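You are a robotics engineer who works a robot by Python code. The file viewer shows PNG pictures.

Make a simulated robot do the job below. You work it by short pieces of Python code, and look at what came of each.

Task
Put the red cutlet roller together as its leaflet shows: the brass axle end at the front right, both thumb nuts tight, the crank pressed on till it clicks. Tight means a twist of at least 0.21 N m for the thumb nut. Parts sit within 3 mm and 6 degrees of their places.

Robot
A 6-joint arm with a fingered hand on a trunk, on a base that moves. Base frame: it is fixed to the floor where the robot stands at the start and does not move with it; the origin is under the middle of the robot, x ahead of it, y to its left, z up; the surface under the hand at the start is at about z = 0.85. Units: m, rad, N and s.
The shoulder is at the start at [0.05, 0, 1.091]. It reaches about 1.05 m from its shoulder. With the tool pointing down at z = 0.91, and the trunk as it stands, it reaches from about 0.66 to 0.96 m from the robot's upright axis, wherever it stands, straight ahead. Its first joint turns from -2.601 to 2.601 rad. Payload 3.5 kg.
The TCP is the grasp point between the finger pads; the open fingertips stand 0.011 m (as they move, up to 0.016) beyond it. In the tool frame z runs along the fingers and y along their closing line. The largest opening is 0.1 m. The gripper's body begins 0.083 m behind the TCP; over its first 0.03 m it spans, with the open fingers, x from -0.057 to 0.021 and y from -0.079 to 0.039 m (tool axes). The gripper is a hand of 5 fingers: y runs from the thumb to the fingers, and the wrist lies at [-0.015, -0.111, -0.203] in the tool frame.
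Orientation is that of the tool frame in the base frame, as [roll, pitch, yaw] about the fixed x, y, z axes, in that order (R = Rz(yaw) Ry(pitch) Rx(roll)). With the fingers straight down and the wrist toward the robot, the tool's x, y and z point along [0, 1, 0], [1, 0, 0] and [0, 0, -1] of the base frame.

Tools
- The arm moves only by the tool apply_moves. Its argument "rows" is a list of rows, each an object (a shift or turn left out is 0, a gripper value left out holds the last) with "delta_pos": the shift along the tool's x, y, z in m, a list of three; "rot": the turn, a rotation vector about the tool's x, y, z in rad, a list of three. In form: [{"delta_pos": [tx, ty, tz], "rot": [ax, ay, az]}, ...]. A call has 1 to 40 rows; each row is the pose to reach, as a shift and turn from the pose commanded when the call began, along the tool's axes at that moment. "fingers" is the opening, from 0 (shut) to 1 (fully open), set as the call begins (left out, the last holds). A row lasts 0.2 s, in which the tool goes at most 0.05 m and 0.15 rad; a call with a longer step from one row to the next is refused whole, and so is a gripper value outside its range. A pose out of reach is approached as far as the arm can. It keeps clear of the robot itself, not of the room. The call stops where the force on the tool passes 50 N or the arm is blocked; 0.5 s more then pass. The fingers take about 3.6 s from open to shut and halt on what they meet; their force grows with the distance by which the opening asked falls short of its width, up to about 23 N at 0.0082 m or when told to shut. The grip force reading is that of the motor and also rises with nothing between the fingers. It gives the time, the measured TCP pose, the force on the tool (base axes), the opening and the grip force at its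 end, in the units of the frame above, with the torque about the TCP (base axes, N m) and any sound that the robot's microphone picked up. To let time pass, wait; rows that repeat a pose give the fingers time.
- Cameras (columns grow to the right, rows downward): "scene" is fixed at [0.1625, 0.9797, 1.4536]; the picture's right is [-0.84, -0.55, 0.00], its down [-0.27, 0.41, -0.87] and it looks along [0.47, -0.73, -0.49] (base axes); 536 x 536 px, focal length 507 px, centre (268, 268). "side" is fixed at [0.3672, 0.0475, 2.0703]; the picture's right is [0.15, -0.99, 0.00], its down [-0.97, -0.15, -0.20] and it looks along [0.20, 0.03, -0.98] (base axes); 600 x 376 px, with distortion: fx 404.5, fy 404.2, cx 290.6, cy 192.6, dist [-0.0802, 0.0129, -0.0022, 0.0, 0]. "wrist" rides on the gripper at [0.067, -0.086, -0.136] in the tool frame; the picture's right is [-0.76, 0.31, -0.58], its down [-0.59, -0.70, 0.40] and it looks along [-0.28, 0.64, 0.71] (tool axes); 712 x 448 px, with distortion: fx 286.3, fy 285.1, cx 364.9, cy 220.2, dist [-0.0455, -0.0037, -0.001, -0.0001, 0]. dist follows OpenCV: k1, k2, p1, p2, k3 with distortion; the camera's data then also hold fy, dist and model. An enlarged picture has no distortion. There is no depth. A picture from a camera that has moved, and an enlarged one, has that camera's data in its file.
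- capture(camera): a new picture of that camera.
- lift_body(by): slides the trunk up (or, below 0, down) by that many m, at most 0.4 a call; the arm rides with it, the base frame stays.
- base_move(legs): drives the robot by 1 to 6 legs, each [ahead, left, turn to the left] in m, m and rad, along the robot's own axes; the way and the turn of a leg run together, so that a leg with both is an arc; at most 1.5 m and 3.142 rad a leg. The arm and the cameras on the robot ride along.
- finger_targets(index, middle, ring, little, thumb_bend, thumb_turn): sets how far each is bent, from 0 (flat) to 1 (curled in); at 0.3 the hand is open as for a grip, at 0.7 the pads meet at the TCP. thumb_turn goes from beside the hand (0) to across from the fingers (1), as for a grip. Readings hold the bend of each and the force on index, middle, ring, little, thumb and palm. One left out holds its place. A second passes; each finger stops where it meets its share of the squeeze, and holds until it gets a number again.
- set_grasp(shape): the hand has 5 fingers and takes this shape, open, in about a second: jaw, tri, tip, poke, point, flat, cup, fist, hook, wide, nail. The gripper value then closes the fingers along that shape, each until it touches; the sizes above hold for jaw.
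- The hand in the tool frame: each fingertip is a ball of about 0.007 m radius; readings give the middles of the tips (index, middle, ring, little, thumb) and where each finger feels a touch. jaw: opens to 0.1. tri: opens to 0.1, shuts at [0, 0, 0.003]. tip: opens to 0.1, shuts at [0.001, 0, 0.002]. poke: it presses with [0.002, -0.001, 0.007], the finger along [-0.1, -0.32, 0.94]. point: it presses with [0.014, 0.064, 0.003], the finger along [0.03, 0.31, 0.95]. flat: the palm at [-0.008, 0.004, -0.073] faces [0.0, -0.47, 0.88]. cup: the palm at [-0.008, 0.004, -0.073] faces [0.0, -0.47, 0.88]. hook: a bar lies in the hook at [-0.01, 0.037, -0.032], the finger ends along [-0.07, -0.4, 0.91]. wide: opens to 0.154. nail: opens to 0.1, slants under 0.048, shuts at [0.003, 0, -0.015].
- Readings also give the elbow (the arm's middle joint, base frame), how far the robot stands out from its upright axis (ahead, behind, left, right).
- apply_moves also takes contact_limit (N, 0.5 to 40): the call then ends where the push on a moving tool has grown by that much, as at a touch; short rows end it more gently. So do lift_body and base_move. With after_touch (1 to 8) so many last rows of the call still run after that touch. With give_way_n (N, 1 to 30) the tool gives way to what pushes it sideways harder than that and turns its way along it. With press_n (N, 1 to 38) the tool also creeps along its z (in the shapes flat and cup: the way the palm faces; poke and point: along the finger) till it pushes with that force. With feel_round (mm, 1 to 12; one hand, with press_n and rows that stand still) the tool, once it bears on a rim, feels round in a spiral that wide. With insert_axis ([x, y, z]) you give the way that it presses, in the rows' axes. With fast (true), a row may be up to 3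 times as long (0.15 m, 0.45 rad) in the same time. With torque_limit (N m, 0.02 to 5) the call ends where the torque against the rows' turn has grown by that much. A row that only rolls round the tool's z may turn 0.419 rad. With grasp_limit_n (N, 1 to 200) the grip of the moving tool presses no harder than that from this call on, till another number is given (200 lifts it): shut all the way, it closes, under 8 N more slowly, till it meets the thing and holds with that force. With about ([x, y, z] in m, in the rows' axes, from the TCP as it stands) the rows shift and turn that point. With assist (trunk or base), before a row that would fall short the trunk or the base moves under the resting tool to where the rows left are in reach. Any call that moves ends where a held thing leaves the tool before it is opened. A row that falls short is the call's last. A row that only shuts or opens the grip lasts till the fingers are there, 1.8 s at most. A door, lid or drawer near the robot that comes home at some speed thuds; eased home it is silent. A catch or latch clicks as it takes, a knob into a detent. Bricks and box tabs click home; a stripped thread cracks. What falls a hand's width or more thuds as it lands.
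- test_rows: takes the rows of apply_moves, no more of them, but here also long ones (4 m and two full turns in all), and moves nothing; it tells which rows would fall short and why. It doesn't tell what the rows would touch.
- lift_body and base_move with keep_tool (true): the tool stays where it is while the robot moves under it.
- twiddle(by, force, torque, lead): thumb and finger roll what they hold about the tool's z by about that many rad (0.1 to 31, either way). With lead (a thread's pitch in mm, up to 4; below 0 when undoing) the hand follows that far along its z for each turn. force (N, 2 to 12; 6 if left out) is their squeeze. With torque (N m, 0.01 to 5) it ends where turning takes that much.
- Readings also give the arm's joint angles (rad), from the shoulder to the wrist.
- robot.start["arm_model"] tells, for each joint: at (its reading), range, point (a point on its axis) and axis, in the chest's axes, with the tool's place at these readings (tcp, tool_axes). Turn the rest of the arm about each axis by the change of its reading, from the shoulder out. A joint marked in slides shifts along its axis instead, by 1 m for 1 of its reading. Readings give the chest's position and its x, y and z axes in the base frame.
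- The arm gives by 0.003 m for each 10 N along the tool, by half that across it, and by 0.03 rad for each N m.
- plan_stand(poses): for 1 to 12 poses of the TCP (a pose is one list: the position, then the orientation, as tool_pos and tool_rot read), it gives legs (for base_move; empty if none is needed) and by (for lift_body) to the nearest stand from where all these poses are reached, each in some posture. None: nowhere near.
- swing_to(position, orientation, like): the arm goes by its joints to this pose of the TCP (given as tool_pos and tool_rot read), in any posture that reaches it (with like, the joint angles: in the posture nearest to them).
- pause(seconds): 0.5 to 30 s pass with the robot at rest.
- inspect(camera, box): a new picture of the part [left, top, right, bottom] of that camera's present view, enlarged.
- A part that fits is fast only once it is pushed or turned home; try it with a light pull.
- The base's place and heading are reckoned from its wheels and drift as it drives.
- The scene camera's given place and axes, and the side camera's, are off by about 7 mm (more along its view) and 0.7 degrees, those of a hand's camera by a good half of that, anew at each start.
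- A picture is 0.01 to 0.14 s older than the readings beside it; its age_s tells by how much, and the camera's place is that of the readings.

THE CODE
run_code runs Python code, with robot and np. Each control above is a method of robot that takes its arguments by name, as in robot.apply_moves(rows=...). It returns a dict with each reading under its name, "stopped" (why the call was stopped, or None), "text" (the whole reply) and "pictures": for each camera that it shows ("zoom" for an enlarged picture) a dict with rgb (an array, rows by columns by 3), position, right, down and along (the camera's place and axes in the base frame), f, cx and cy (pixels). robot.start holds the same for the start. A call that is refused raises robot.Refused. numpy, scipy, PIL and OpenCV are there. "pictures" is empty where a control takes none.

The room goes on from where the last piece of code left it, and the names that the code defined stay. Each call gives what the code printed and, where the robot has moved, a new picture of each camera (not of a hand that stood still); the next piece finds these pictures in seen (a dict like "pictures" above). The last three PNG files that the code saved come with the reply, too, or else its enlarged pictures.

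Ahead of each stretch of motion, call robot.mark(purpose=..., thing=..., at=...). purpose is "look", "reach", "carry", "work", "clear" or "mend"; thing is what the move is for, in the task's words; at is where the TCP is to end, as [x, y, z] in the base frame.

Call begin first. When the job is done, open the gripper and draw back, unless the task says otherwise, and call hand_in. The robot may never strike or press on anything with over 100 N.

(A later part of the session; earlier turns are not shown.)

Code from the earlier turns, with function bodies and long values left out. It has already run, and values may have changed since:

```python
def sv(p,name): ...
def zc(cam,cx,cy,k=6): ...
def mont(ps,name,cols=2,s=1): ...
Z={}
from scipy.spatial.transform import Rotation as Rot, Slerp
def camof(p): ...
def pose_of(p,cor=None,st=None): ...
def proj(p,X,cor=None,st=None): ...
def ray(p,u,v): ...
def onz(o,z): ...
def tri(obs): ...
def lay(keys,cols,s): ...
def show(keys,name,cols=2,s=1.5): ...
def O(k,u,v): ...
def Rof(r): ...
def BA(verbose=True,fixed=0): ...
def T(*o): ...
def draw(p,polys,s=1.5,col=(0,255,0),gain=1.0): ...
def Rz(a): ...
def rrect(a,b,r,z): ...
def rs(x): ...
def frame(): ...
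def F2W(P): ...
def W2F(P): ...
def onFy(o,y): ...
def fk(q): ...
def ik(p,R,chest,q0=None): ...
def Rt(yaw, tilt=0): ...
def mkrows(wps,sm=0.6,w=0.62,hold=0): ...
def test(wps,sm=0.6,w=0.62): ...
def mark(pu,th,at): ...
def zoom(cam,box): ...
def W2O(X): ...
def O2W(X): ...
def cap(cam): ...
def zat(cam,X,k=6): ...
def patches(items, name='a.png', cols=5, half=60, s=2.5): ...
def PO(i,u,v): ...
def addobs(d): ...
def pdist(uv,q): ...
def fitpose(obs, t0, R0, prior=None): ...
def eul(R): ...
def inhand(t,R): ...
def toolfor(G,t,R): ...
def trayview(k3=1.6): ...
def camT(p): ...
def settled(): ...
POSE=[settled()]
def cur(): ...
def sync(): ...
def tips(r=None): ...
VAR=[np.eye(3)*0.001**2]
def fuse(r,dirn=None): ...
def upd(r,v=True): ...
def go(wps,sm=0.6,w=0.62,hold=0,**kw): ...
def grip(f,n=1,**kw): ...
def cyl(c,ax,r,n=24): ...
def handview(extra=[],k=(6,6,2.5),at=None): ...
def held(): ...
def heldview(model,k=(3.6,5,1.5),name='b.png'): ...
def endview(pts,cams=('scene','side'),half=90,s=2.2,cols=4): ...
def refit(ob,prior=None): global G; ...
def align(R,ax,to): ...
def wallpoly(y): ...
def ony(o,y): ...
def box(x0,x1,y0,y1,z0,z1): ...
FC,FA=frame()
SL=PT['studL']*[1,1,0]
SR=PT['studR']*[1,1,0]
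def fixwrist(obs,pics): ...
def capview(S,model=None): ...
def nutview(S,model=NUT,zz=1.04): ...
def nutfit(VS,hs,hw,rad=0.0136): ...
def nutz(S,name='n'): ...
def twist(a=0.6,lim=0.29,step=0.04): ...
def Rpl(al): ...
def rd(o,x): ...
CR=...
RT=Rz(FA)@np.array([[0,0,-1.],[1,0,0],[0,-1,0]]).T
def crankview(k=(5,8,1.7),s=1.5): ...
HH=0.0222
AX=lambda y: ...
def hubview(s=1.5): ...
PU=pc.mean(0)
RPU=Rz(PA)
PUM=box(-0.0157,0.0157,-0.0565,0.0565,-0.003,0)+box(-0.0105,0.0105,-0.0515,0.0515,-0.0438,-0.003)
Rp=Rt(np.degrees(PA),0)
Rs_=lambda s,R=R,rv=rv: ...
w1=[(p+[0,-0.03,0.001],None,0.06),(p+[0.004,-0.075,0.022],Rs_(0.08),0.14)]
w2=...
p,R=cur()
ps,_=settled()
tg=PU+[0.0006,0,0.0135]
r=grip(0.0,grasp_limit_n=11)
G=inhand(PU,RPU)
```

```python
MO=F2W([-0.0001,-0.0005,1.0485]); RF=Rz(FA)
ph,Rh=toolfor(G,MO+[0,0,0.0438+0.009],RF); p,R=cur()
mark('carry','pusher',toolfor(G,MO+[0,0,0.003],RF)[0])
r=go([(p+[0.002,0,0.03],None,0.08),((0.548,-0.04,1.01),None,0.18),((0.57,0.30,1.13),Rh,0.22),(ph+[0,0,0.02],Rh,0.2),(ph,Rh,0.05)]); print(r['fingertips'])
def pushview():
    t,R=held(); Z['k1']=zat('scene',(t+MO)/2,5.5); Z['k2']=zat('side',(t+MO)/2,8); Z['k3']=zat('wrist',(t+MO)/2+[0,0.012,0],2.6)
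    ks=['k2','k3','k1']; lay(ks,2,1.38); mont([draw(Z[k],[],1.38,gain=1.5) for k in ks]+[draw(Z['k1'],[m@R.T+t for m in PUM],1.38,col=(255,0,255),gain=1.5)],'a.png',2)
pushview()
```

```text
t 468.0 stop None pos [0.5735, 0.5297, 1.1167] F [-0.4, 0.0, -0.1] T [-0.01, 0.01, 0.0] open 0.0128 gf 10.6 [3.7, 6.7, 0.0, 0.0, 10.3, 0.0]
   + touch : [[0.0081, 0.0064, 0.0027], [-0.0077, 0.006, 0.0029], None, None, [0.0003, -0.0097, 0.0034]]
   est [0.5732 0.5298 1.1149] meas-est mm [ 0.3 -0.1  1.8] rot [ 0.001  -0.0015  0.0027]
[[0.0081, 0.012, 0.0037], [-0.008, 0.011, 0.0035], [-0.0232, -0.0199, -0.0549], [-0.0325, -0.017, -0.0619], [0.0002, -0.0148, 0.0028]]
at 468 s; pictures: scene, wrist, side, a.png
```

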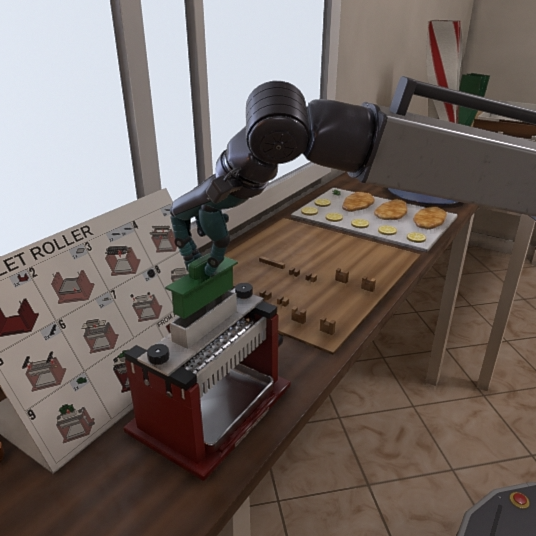

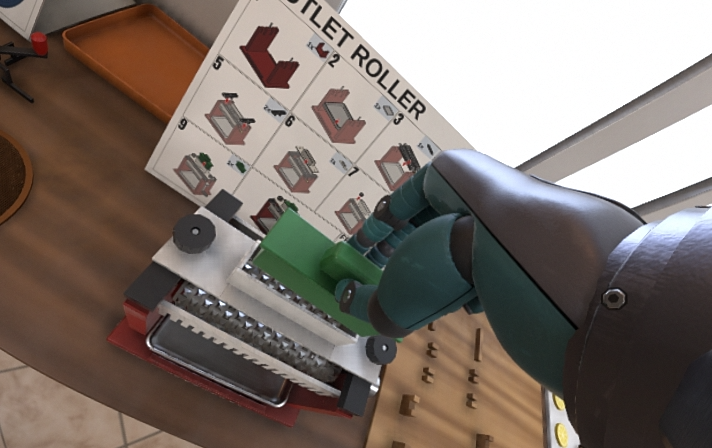

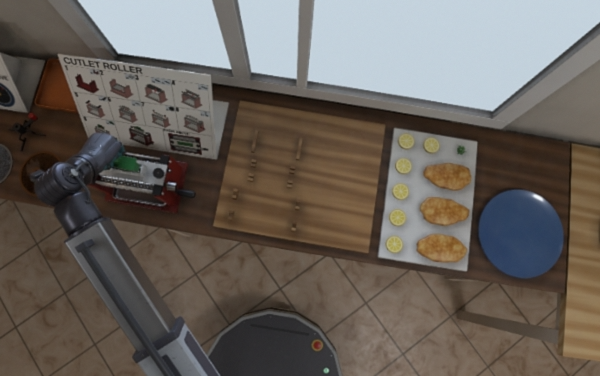

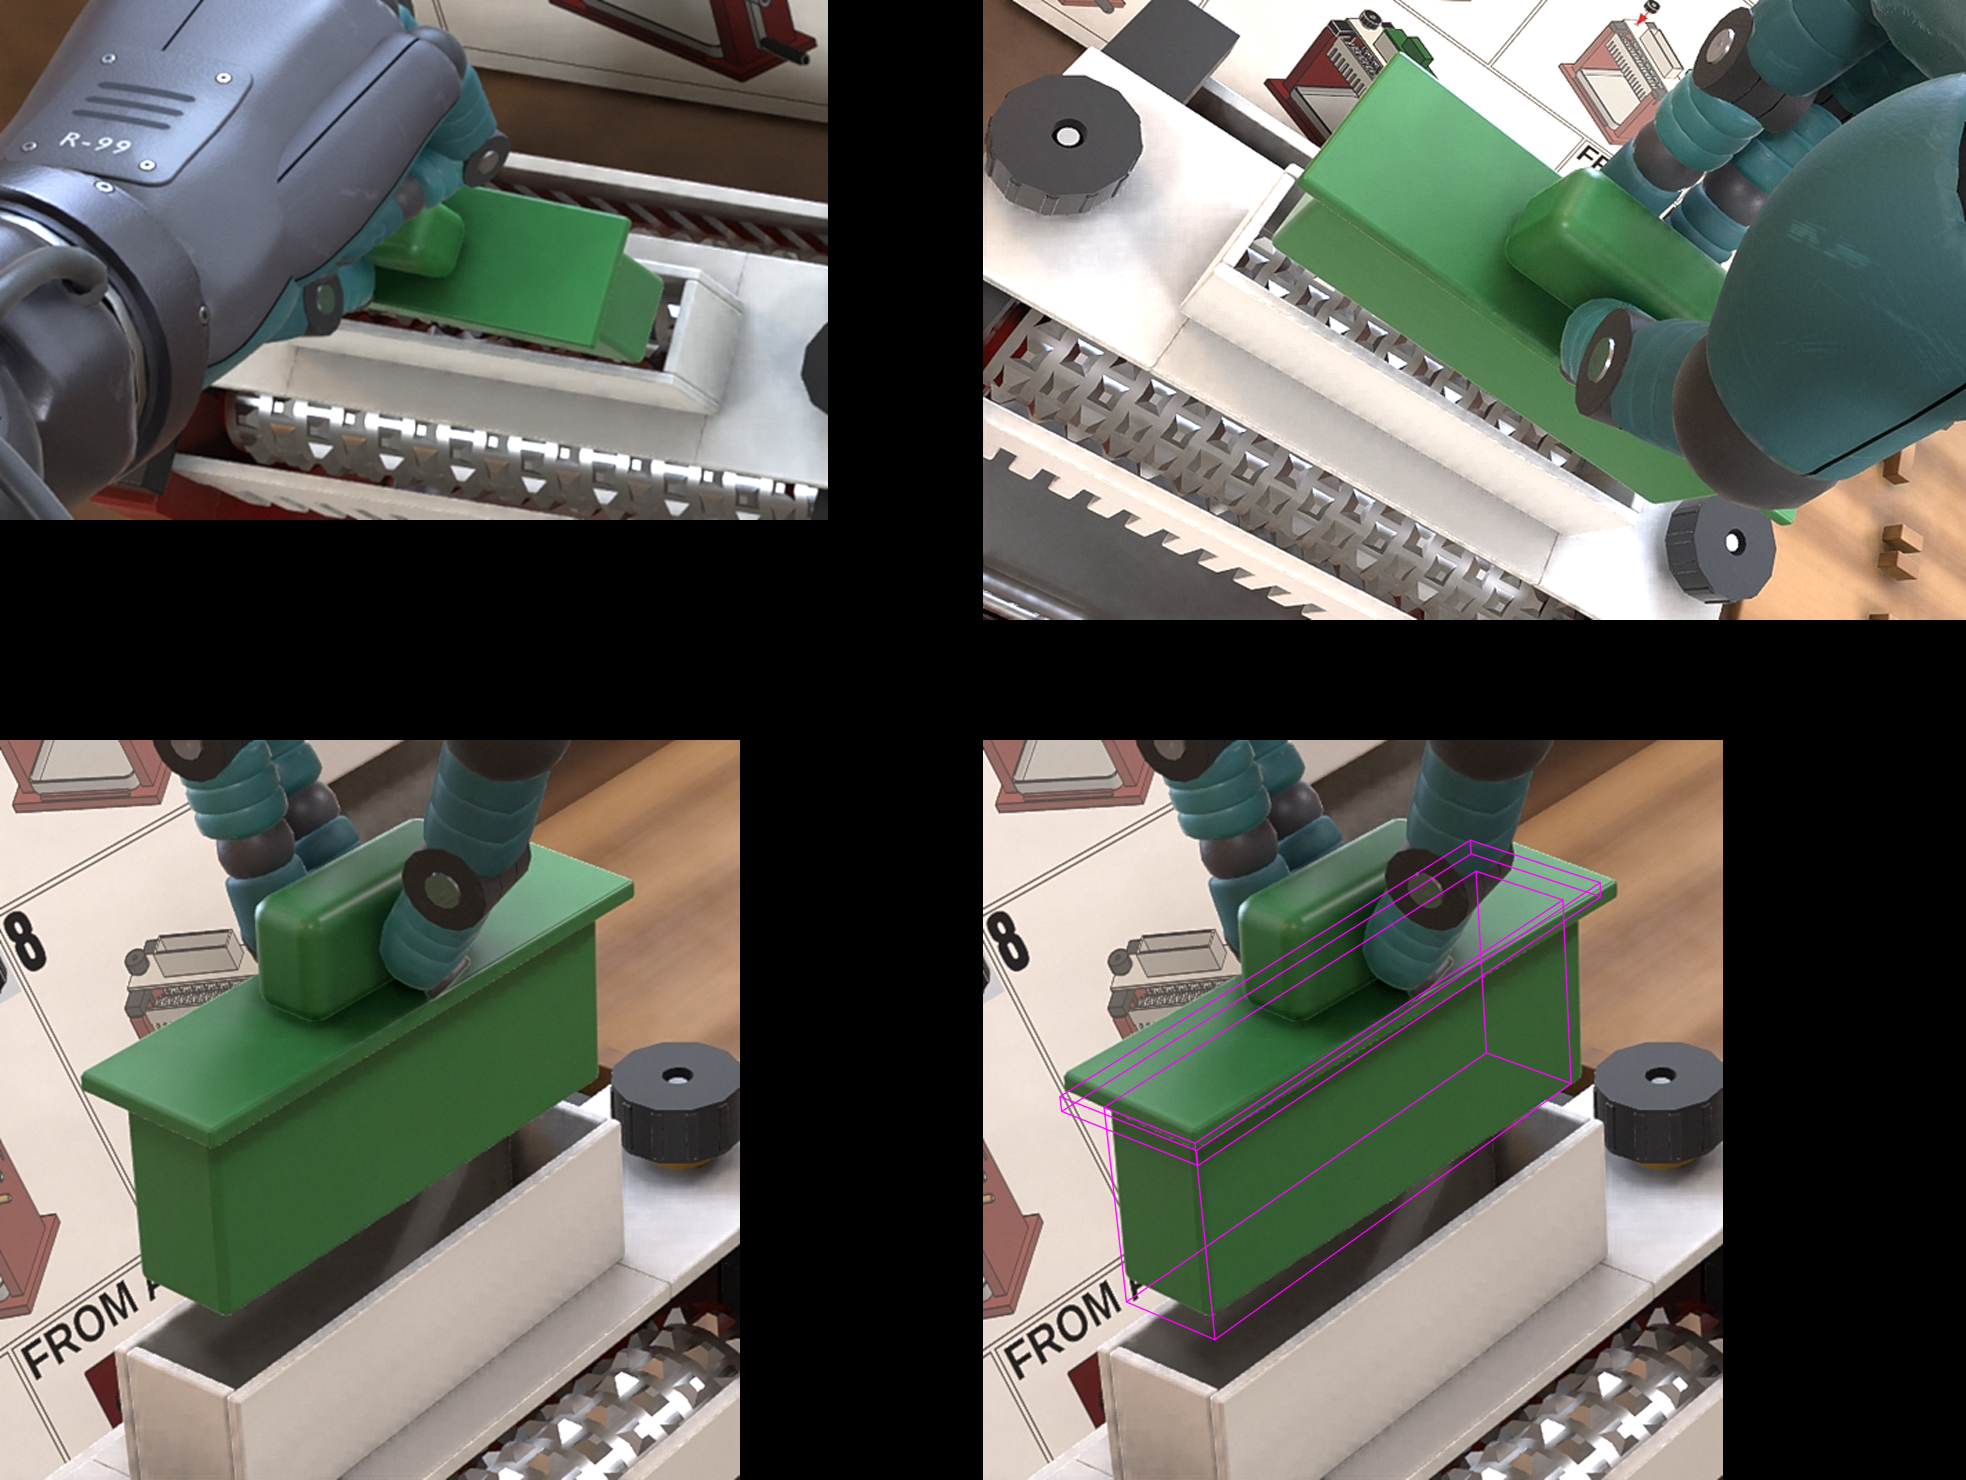

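```python
fixwrist([(SL+[0,0,1.0353],O('k3',1066,133)),(SR+[0,0,1.035],O('k3',1736,542)),(F2W([-0.0145,0.0549,1.0485]),O('k3',1217,268))],[Z['k3']])
a,b=0.0157,0.0565
for c,d,h in [(0.0105,0.0515,-0.043),(0.0103,0.0515,-0.0425),(0.0100,0.051,-0.0425)][::-1]:
  ob=[((a,b,0),O('k1',81,1074)),((-a,b,0),O('k1',212,1133)),((-a,-b,0),O('k1',634,878)),((c,d,h),O('k1',142,1277)),((-c,d,h),O('k1',226,1318)),((-c,-d,h),O('k1',601,1078)),
    ((-a,-b,0),O('k2',591,344)),((a,-b,0),O('k2',626,215)),((-c,-d,h),O('k2',642,365)),((c,-d,h),O('k2',665,281)),
    ((a,b,0),O('k3',1399,54)),((-a,b,0),O('k3',1303,184)),((-a,-b,0),O('k3',1792,524)),((-c,d,h),O('k3',1270,243)),((-c,-d,h),O('k3',1650,504))]
  t,R=refit(ob); print('bottom',W2F(t+R@[0,0,h]),'rot err deg',np.degrees(Rot.from_matrix(R@RF.T).as_rotvec()))
```

```text
wrist fix [-0.0015 -0.0014  0.0006 -0.0024  0.0001 -0.0002] [ 0.5 -0.5  0.3 -0.2 -0.7  0.7]
res mm [-0.1  0.3  0.1 -0.  -0.1  0.7  0.8  0.2  0.4 -0.4 -0.8 -0.2  0.1  0.5  0.5  0.7 -0.2 -0.7 -0.4  0.6 -0.  -0.5 -0.2 -0.8  0.  -0.   0.2  0.3  0.8 -0.3]
part in frame [-0.001  -0.0023  1.1034] [ 0.9351 -0.265  -2.0753]
bottom [-0.0007 -0.0017  1.0609] rot err deg [ 0.9277 -0.29   -2.073 ]
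res mm [-0.   0.1  0.2 -0.2 -0.2  0.7  0.2  0.1  0.3 -0.2 -0.5 -0.3  0.1  0.4  0.4  0.6  0.1 -0.5  0.   0.3 -0.1 -0.6 -0.3 -0.8  0.  -0.1 -0.6  0.2  1.   0. ]
part in frame [-0.001  -0.0023  1.1035] [ 1.0869 -0.3587 -1.9365]
bottom [-0.0008 -0.0015  1.061 ] rot err deg [ 1.0774 -0.3864 -1.9331]
res mm [ 0.  -0.1  0.2 -0.3 -0.1  0.5 -0.   0.2  0.3  0.1 -0.4 -0.1 -0.1  0.4  0.3  0.5  0.2 -0.4  0.2 -0.   0.  -0.6 -0.3 -0.8  0.2 -0.  -0.6  0.3  0.9  0.1]
part in frame [-0.0011 -0.0023  1.1038] [ 1.0177 -0.6618 -1.9604]
bottom [-0.0006 -0.0015  1.0608] rot err deg [ 1.0003 -0.6879 -1.9545]
at 468 s; pictures: none, as the robot has not moved
```

```python
p1,Rh=toolfor(G,MO+[0,0,0.043+0.006],RF); p2,_=toolfor(G,MO+[0,0,0.0028],RF)
r=go([(p1,Rh,0.015),(p1-[0,0,0.012],Rh,0.018),(p2,Rh,0.024)],sm=0.4,contact_limit=3.5); print(r['fingertips'], W2F(held()[0]))
pushview()
```

```text
t 470.4 stop stopped in row 9: the force on the tool changed by as much as was asked; the commanded pose now lies on the row's line, as far along as the tool got pos [0.5754, 0.5308, 1.0966] F [0.2, -0.2, -0.4] T [-0.04, 0.02, -0.01] open 0.0096 gf 11.4 [3.6, 6.8, 0.0, 0.0, 10.2, 0.0]
   + touch : [[0.0089, 0.0065, 0.0038], [-0.008, 0.0051, 0.0029], None, None, [0.0002, -0.0099, 0.003]]
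   est [0.5745 0.5317 1.0966] meas-est mm [ 0.9 -0.9  0. ] rot [-0.0023  0.0011  0.0015]
[[0.0087, 0.0121, 0.0027], [-0.0088, 0.0102, 0.0032], [-0.0232, -0.0199, -0.0549], [-0.0325, -0.017, -0.0619], [0.0002, -0.0148, 0.0028]] [ 0.0001 -0.0007  1.0855]
at 470 s; pictures: scene, wrist, side, a.png
```

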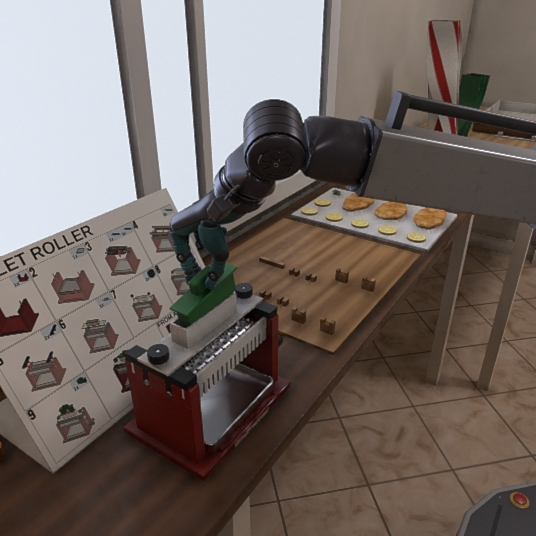

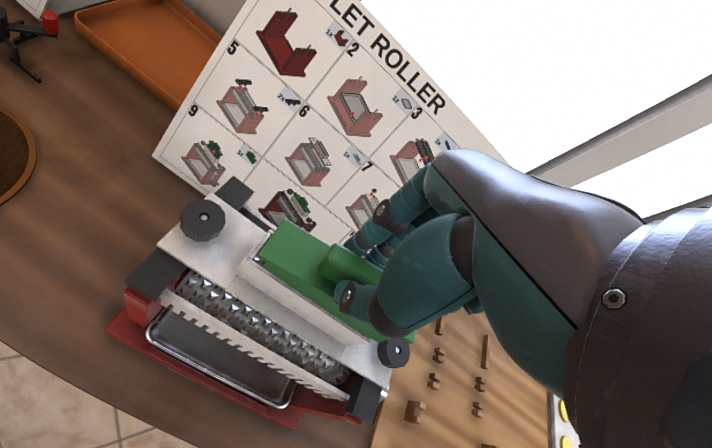

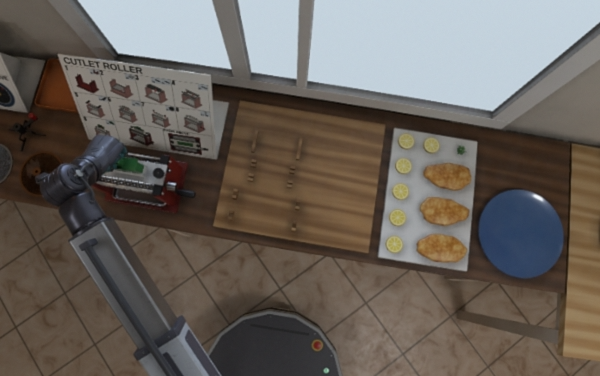

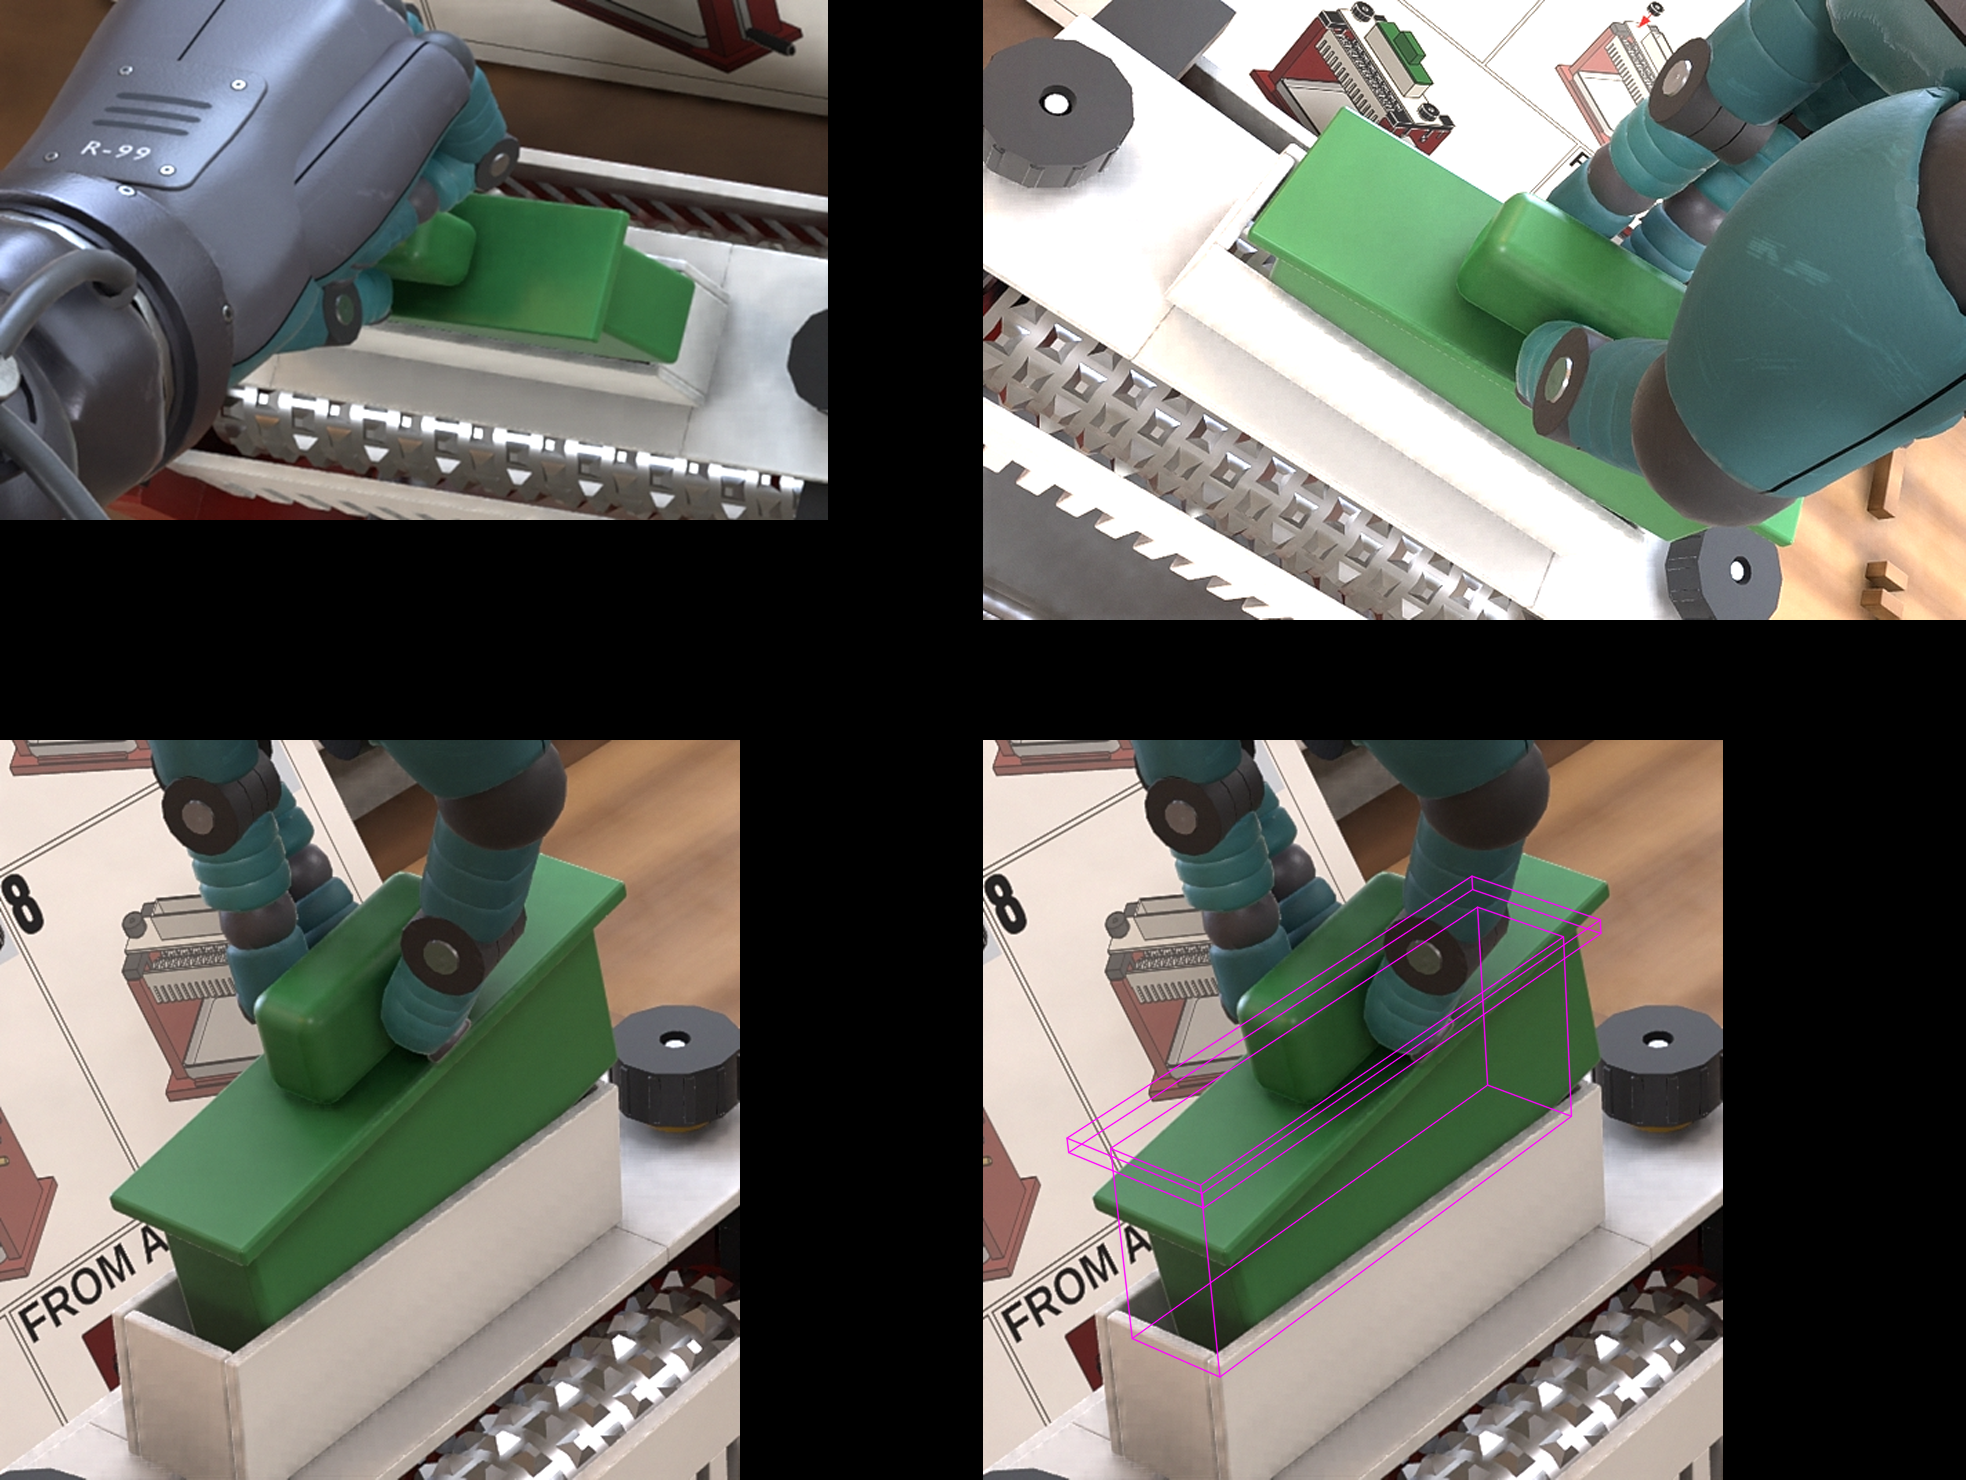

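```python
ob0=ob
fixwrist([(SL+[0,0,1.0353],O('k3',1056,100)),(SR+[0,0,1.035],O('k3',1741,571))],[Z['k3']])
ob=[((a,b,0),O('k1',109,1196)),((-a,b,0),O('k1',245,1251)),((-a,-b,0),O('k1',625,881)),((-c,-d,h),O('k1',618,1066)),
    ((-a,-b,0),O('k2',592,340)),((a,-b,0),O('k2',624,210)),((-c,-d,h),O('k2',677,366)),((c,-d,h),O('k2',697,280)),
    ((a,b,0),O('k3',1343,108)),((-a,b,0),O('k3',1251,232)),((-a,-b,0),O('k3',1789,545))]
t,R=refit(ob); print('rot err deg',np.degrees(Rot.from_matrix(R@RF.T).as_rotvec()))
for m in [(0,-d,h),(0,d,h),(0,d,h+0.017)]: print(m,W2F(t+R@np.array(m)))
X,e=T(O('k1',618,1066),O('k2',677,366)); print('corner in part',R.T@(X-t),e)
Z['m1']=zat('scene',MO+[0,-0.05,0.005],14); Z['m2']=zat('side',MO+[0,-0.05,0.005],16); Z['m3']=zat('scene',MO+[0,0.048,0.008],12); Z['m4']=zat('wrist',MO+[0,0.048,0.0],6)
MOU=[box(-0.0117,0.0117,-0.0531,0.0531,0,0)[0]@RF.T+MO]
ks=['m2','m4','m1','m3']; lay(ks,2,1.3); mont([draw(Z[k],[m@R.T+t for m in box(-c,c,-d,d,h,-0.003)]+MOU,1.3,col=(255,0,255),gain=1.2) for k in ks],'a.png',2)
```

```text
wrist fix [ 0.     -0.0015  0.0018 -0.0019 -0.0006 -0.0013] [ 0.  -0.1  0.1  0.1]
res mm [-0.1 -0.2 -0.4 -0.1 -0.3  0.6  0.1 -0.7  0.2 -0.4  0.2  0.1  0.  -0.3  0.   0.6 -0.1 -0.3 -0.5  0.4  0.1  0.4]
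part in frame [-0.0012 -0.0025  1.0829] [-10.3989   0.1314   0.2041]
rot err deg [-10.3978   0.2033   0.2154]
(0, -0.0515, -0.043) [-0.001  -0.0609  1.0499]
(0, 0.0515, -0.043) [-0.0015  0.0404  1.0313]
(0, 0.0515, -0.025999999999999995) [-0.0014  0.0435  1.048 ]
corner in part [-0.0107 -0.0512 -0.0436] [0.3 0.2]
at 470 s; pictures: a.png
```

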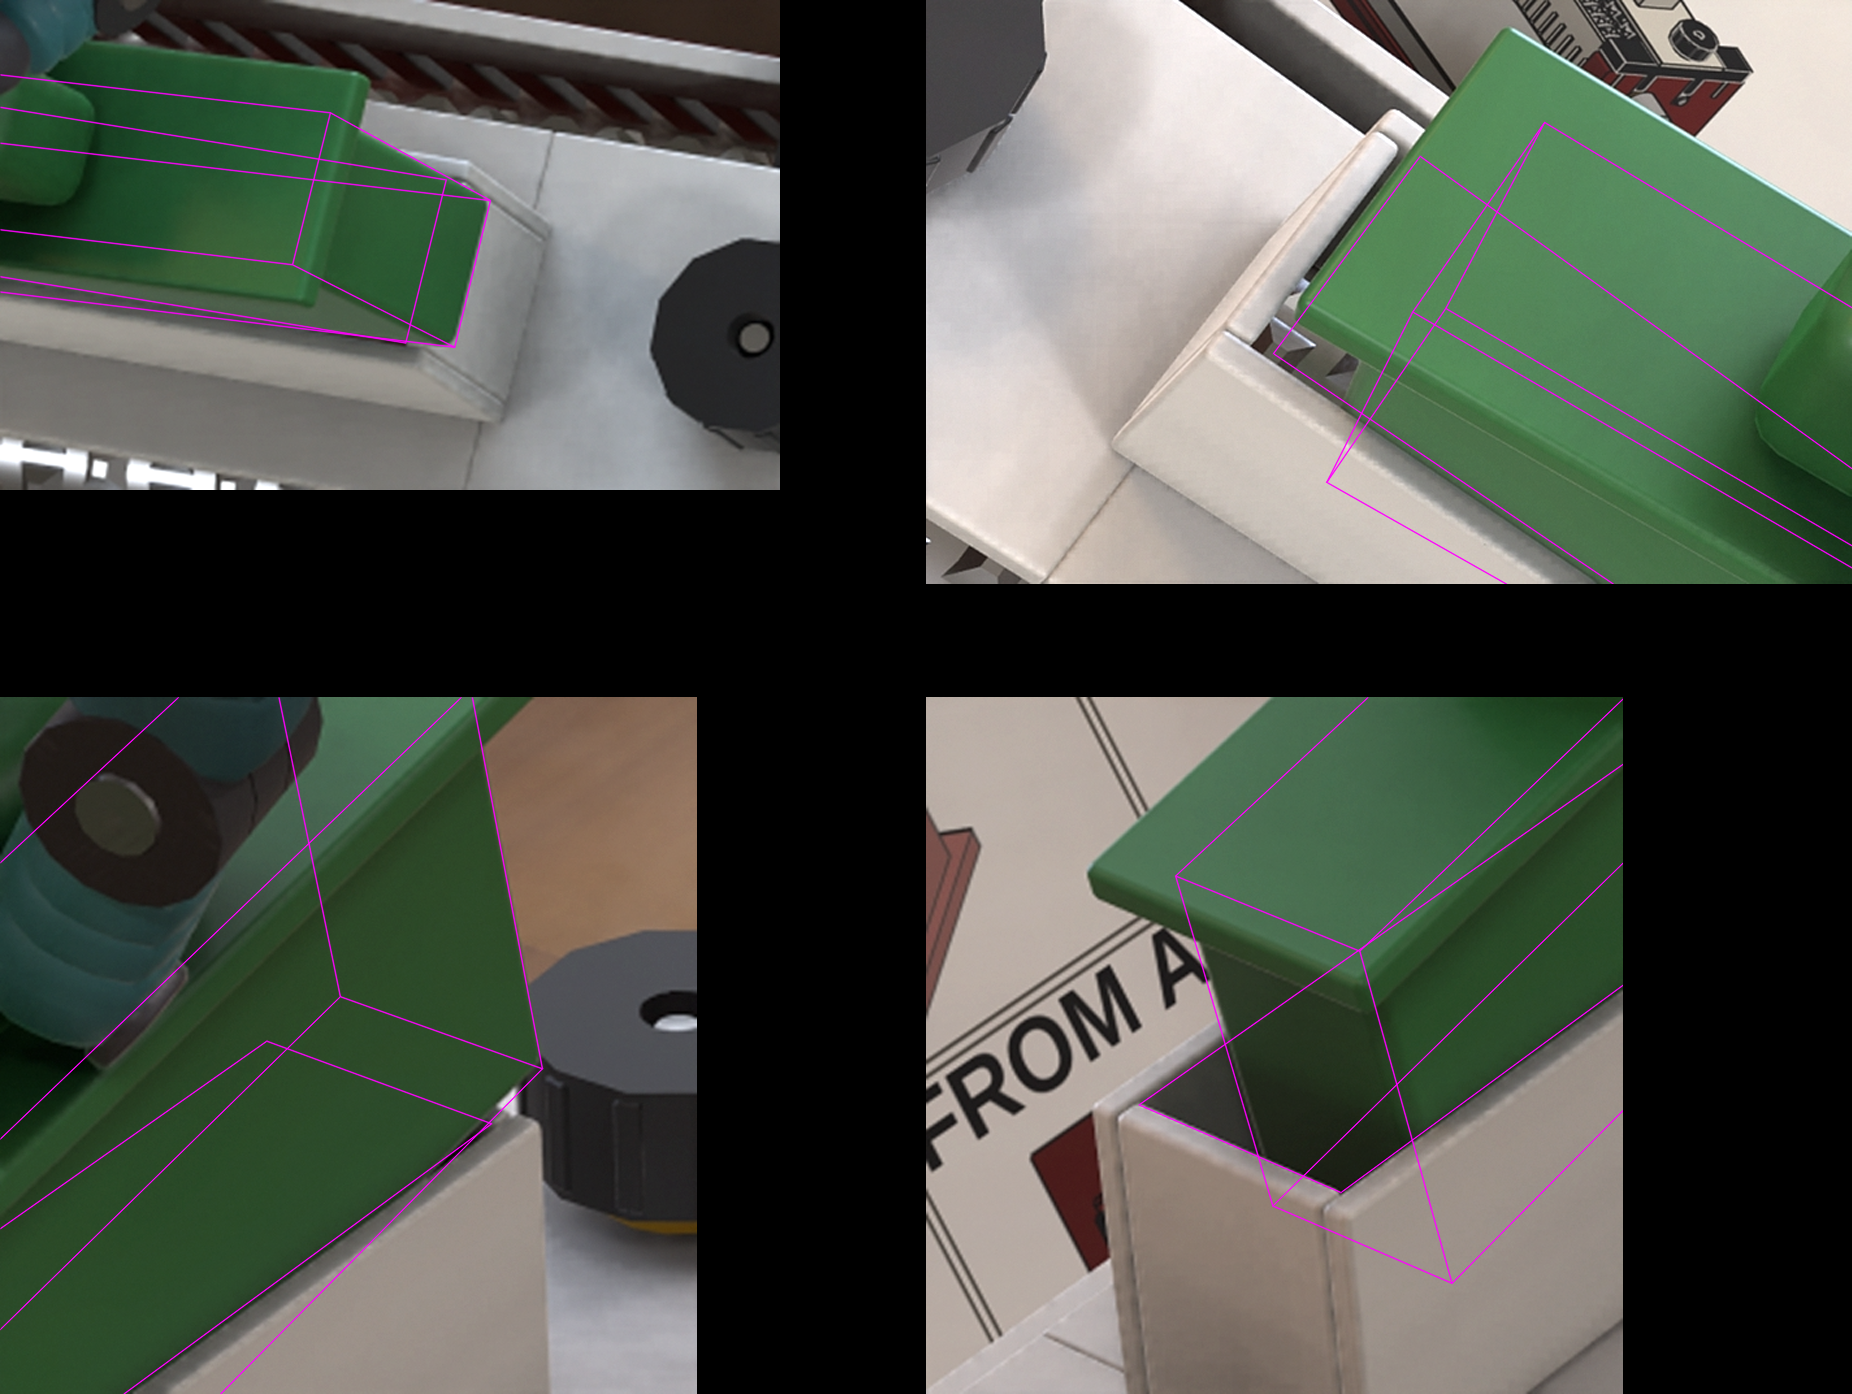

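```python
d,h=0.0513,-0.0434
def ppose(roll,e):
    Rp=RF@Rot.from_rotvec([np.radians(roll),0,0]).as_matrix(); return toolfor(G,F2W(e)-Rp@np.array([0,-d,h]),Rp)
pA,RA=ppose(-4,[0.0,-0.0510,1.0502]); mark('mend','pusher',pA)
r=go([(pA,RA,0.012)],sm=0.4,w=0.12,contact_limit=4); print(r['fingertips'])
def mouthview():
    t,R=held()
    Z['m1']=zat('scene',MO+[0,-0.045,0.012],11); Z['m2']=zat('side',MO+[0,-0.045,0.005],16); Z['m3']=zat('scene',MO+[0,0.048,0.014],10); Z['m4']=zat('wrist',MO+[0,0.0,0.0],3)
    ks=['m2','m4','m1','m3']; lay(ks,2,1.3); mont([draw(Z[k],[m@R.T+t for m in box(-c,c,-d,d,h,-0.003)+PUM[1:2]],1.3,col=(255,0,255),gain=1.2) for k in ks],'a.png',2)
mouthview()
```

```text
t 472.0 stop None pos [0.5748, 0.5357, 1.1022] F [1.0, -0.1, -0.3] T [-0.02, -0.01, 0.01] open 0.0095 gf 10.3 [3.6, 6.7, 0.1, 0.1, 10.2, 0.0]
   + touch : [[0.0105, 0.0063, 0.0029], [-0.0084, 0.0061, 0.0035], None, None, [0.0002, -0.0102, 0.0035]]
   est [0.5756 0.5358 1.103 ] meas-est mm [-0.8 -0.1 -0.8] rot [-0.003   0.0004 -0.0032]
[[0.0087, 0.0121, 0.0027], [-0.0088, 0.0102, 0.0032], [-0.0232, -0.0199, -0.0549], [-0.0325, -0.017, -0.0619], [0.0002, -0.0148, 0.0028]]
at 472 s; pictures: scene, wrist, side, a.png
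```

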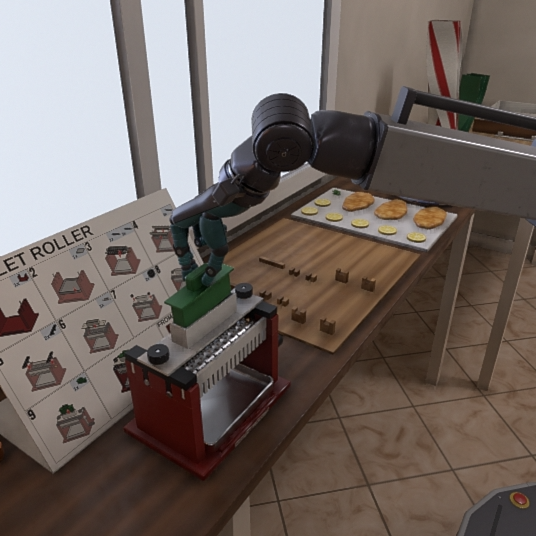

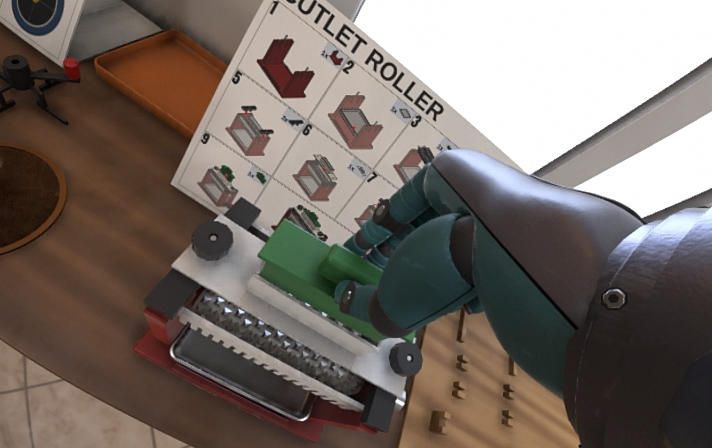

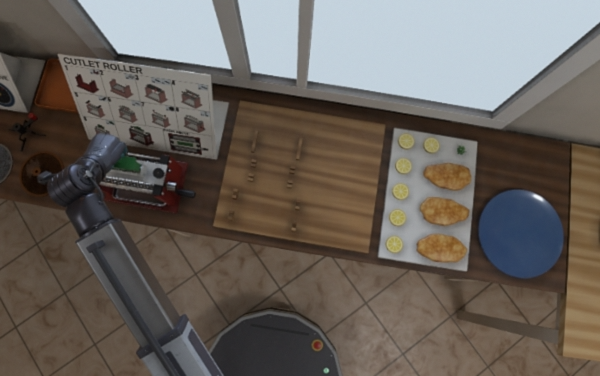

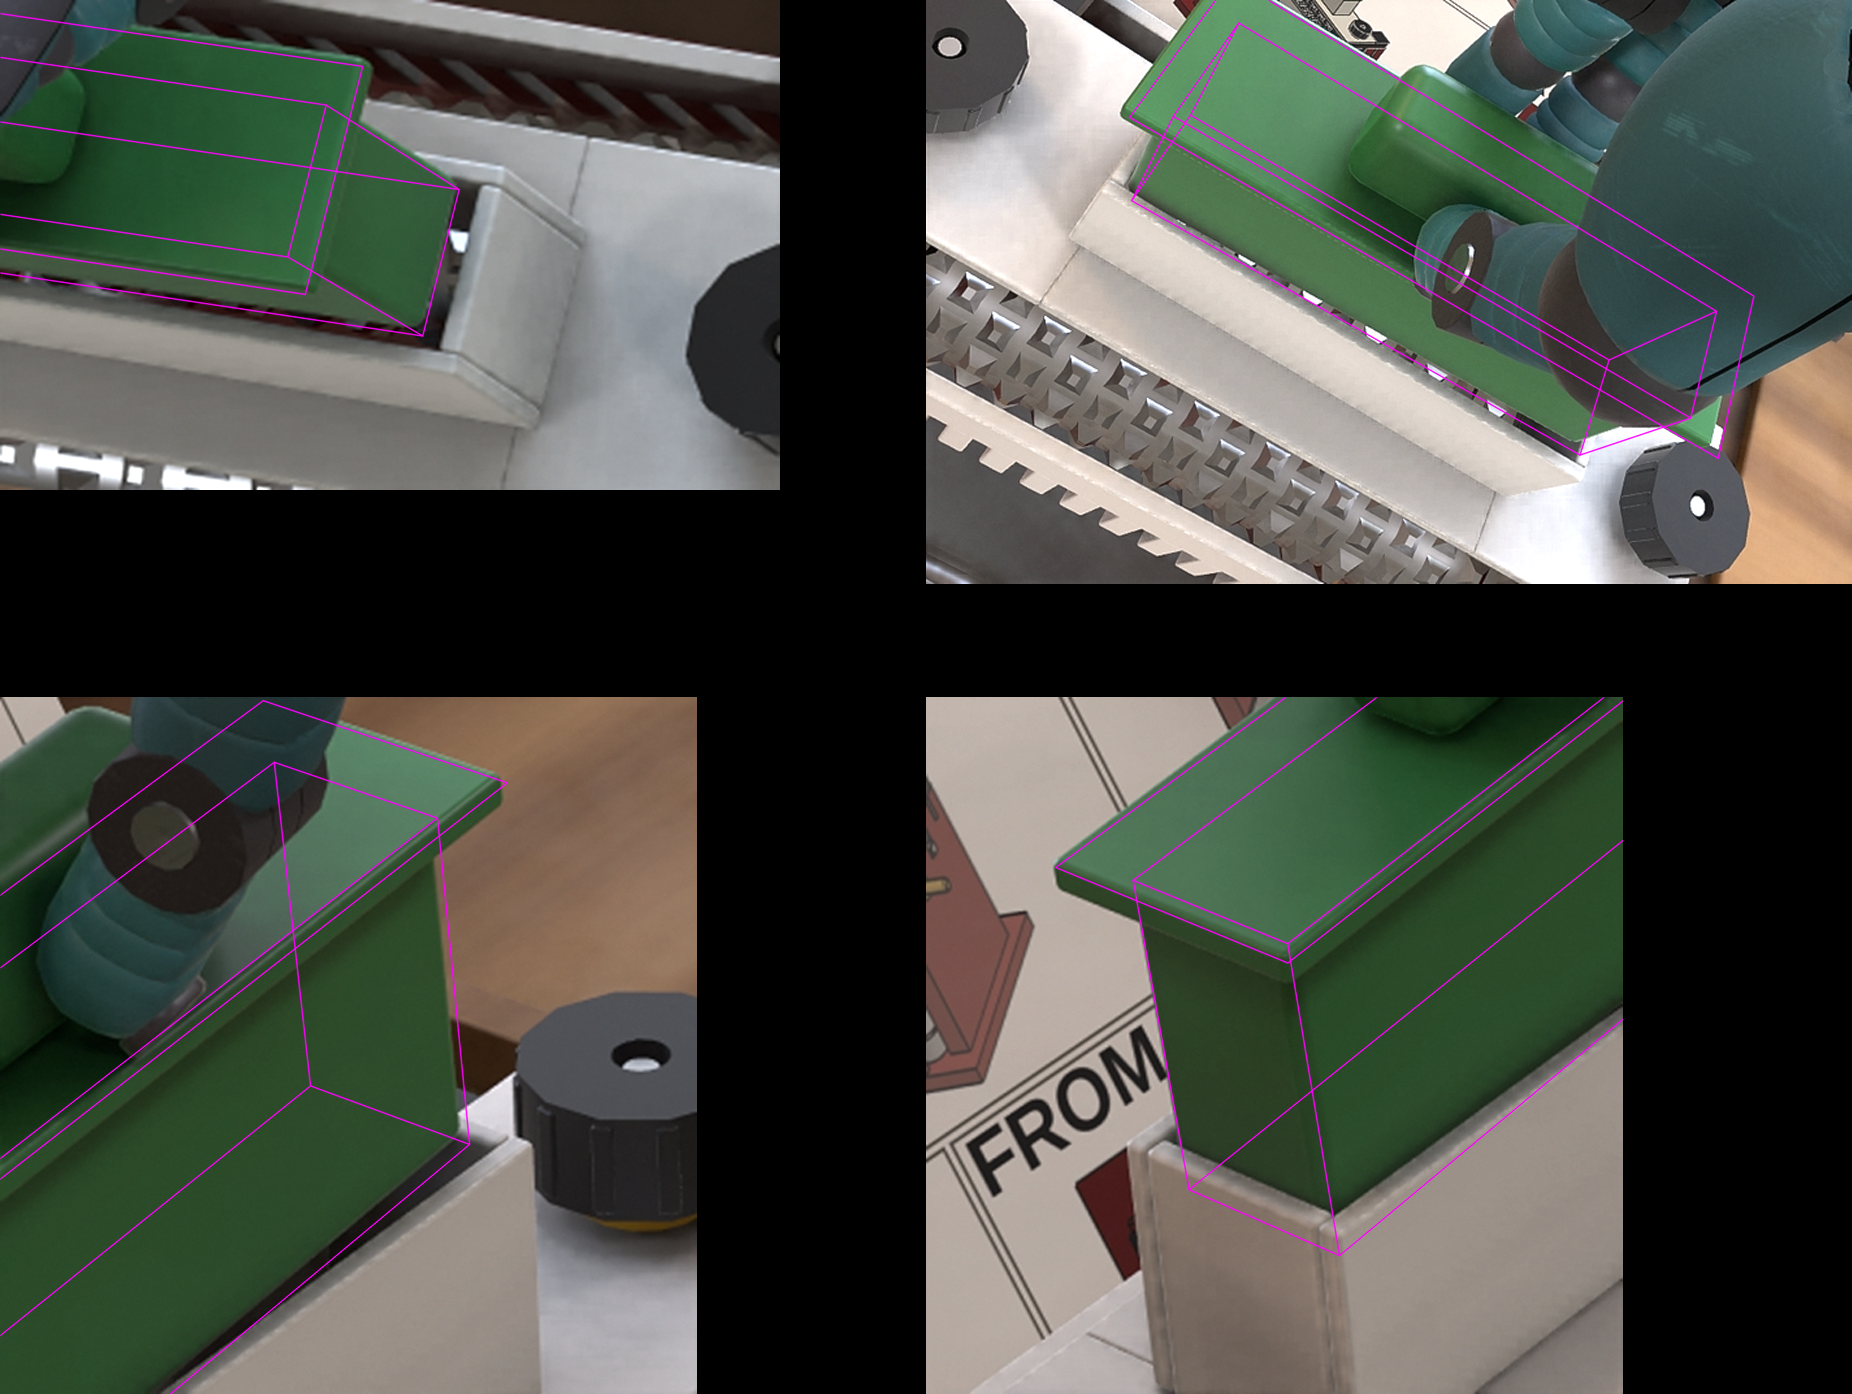

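```python
ob=[((a,b,0),O('m3',1053,862)),((-a,b,0),O('m3',1288,954)),((-a,-b,0),O('m1',503,776)),((-c,-d,h),O('m1',460,1133)),
    ((-a,-b,0),O('m2',309,287)),((a,-b,0),O('m2',365,56)),((-c,-d,h),O('m2',421,328)),((c,-d,h),O('m2',455,179))]
t,R=refit(ob); print('rot err deg',np.degrees(Rot.from_matrix(R@RF.T).as_rotvec()))
for m in [(0,-d,h),(0,d,h)]: print(m,W2F(t+R@np.array(m)))
X,e=T(O('m1',460,1133),O('m2',421,328)); print(W2F(X),e, W2F(onz(O('m2',455,179),X[2])))
print([W2F(onz(O('m2',*u),1.0485)) for u in [(440,350),(482,185)]])
```

```text
res mm [ 0.1 -0.3  0.1 -0.  -0.3 -0.2  0.1  0.4 -0.2 -0.1 -0.4  0.2  0.3 -0.1  0.4  0.2]
part in frame [0.0003 0.0032 1.0898] [-3.7487 -0.1494  0.6304]
rot err deg [-3.7492 -0.1372  0.6253]
(0, -0.0513, -0.0434) [ 0.001  -0.0509  1.0499]
(0, 0.0513, -0.0434) [-0.0001  0.0515  1.0432]
[-0.0097 -0.0509  1.0504] [0.9 0.7] [ 0.0115 -0.0506  1.0504]
[array([-0.012 , -0.0535,  1.0485]), array([ 0.0117, -0.0536,  1.0485])]
at 472 s; pictures: none, as the robot has not moved
```

```python
W=[ppose(-3.7,[-0.0003,-0.0514,1.0497])+(0.005,),ppose(-3,[-0.0003,-0.0519,1.042])+(0.012,),ppose(0,[-0.0002,-0.0518,1.031])+(0.018,),ppose(0,[-0.0002,-0.0518,1.0080])+(0.022,)]
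mark('carry','pusher',W[-1][0])
r=go(W,sm=0.4,w=0.12,contact_limit=3.5); print(r['fingertips'],W2F(held()[0]))
mouthview()
```

```text
t 475.1 stop None pos [0.5762, 0.5314, 1.0659] F [0.3, -0.1, 1.4] T [-0.06, -0.01, 0.02] open 0.0102 gf 11.4 [3.8, 7.9, 0.0, 0.0, 10.8, 0.0]
   + touch : [[0.0092, 0.0055, 0.0032], [-0.0086, 0.0062, 0.0038], None, None, [0.0, -0.0099, 0.0033]]
   est [0.5753 0.5312 1.0651] meas-est mm [0.9 0.2 0.8] rot [-0.0054  0.0009  0.0022]
[[0.0087, 0.0121, 0.0027], [-0.009, 0.0114, 0.0028], [-0.0232, -0.0199, -0.0549], [-0.0325, -0.017, -0.0619], [0.0002, -0.0148, 0.0028]] [ 0.     -0.0005  1.0518]
at 475 s; pictures: scene, wrist, side, a.png
```

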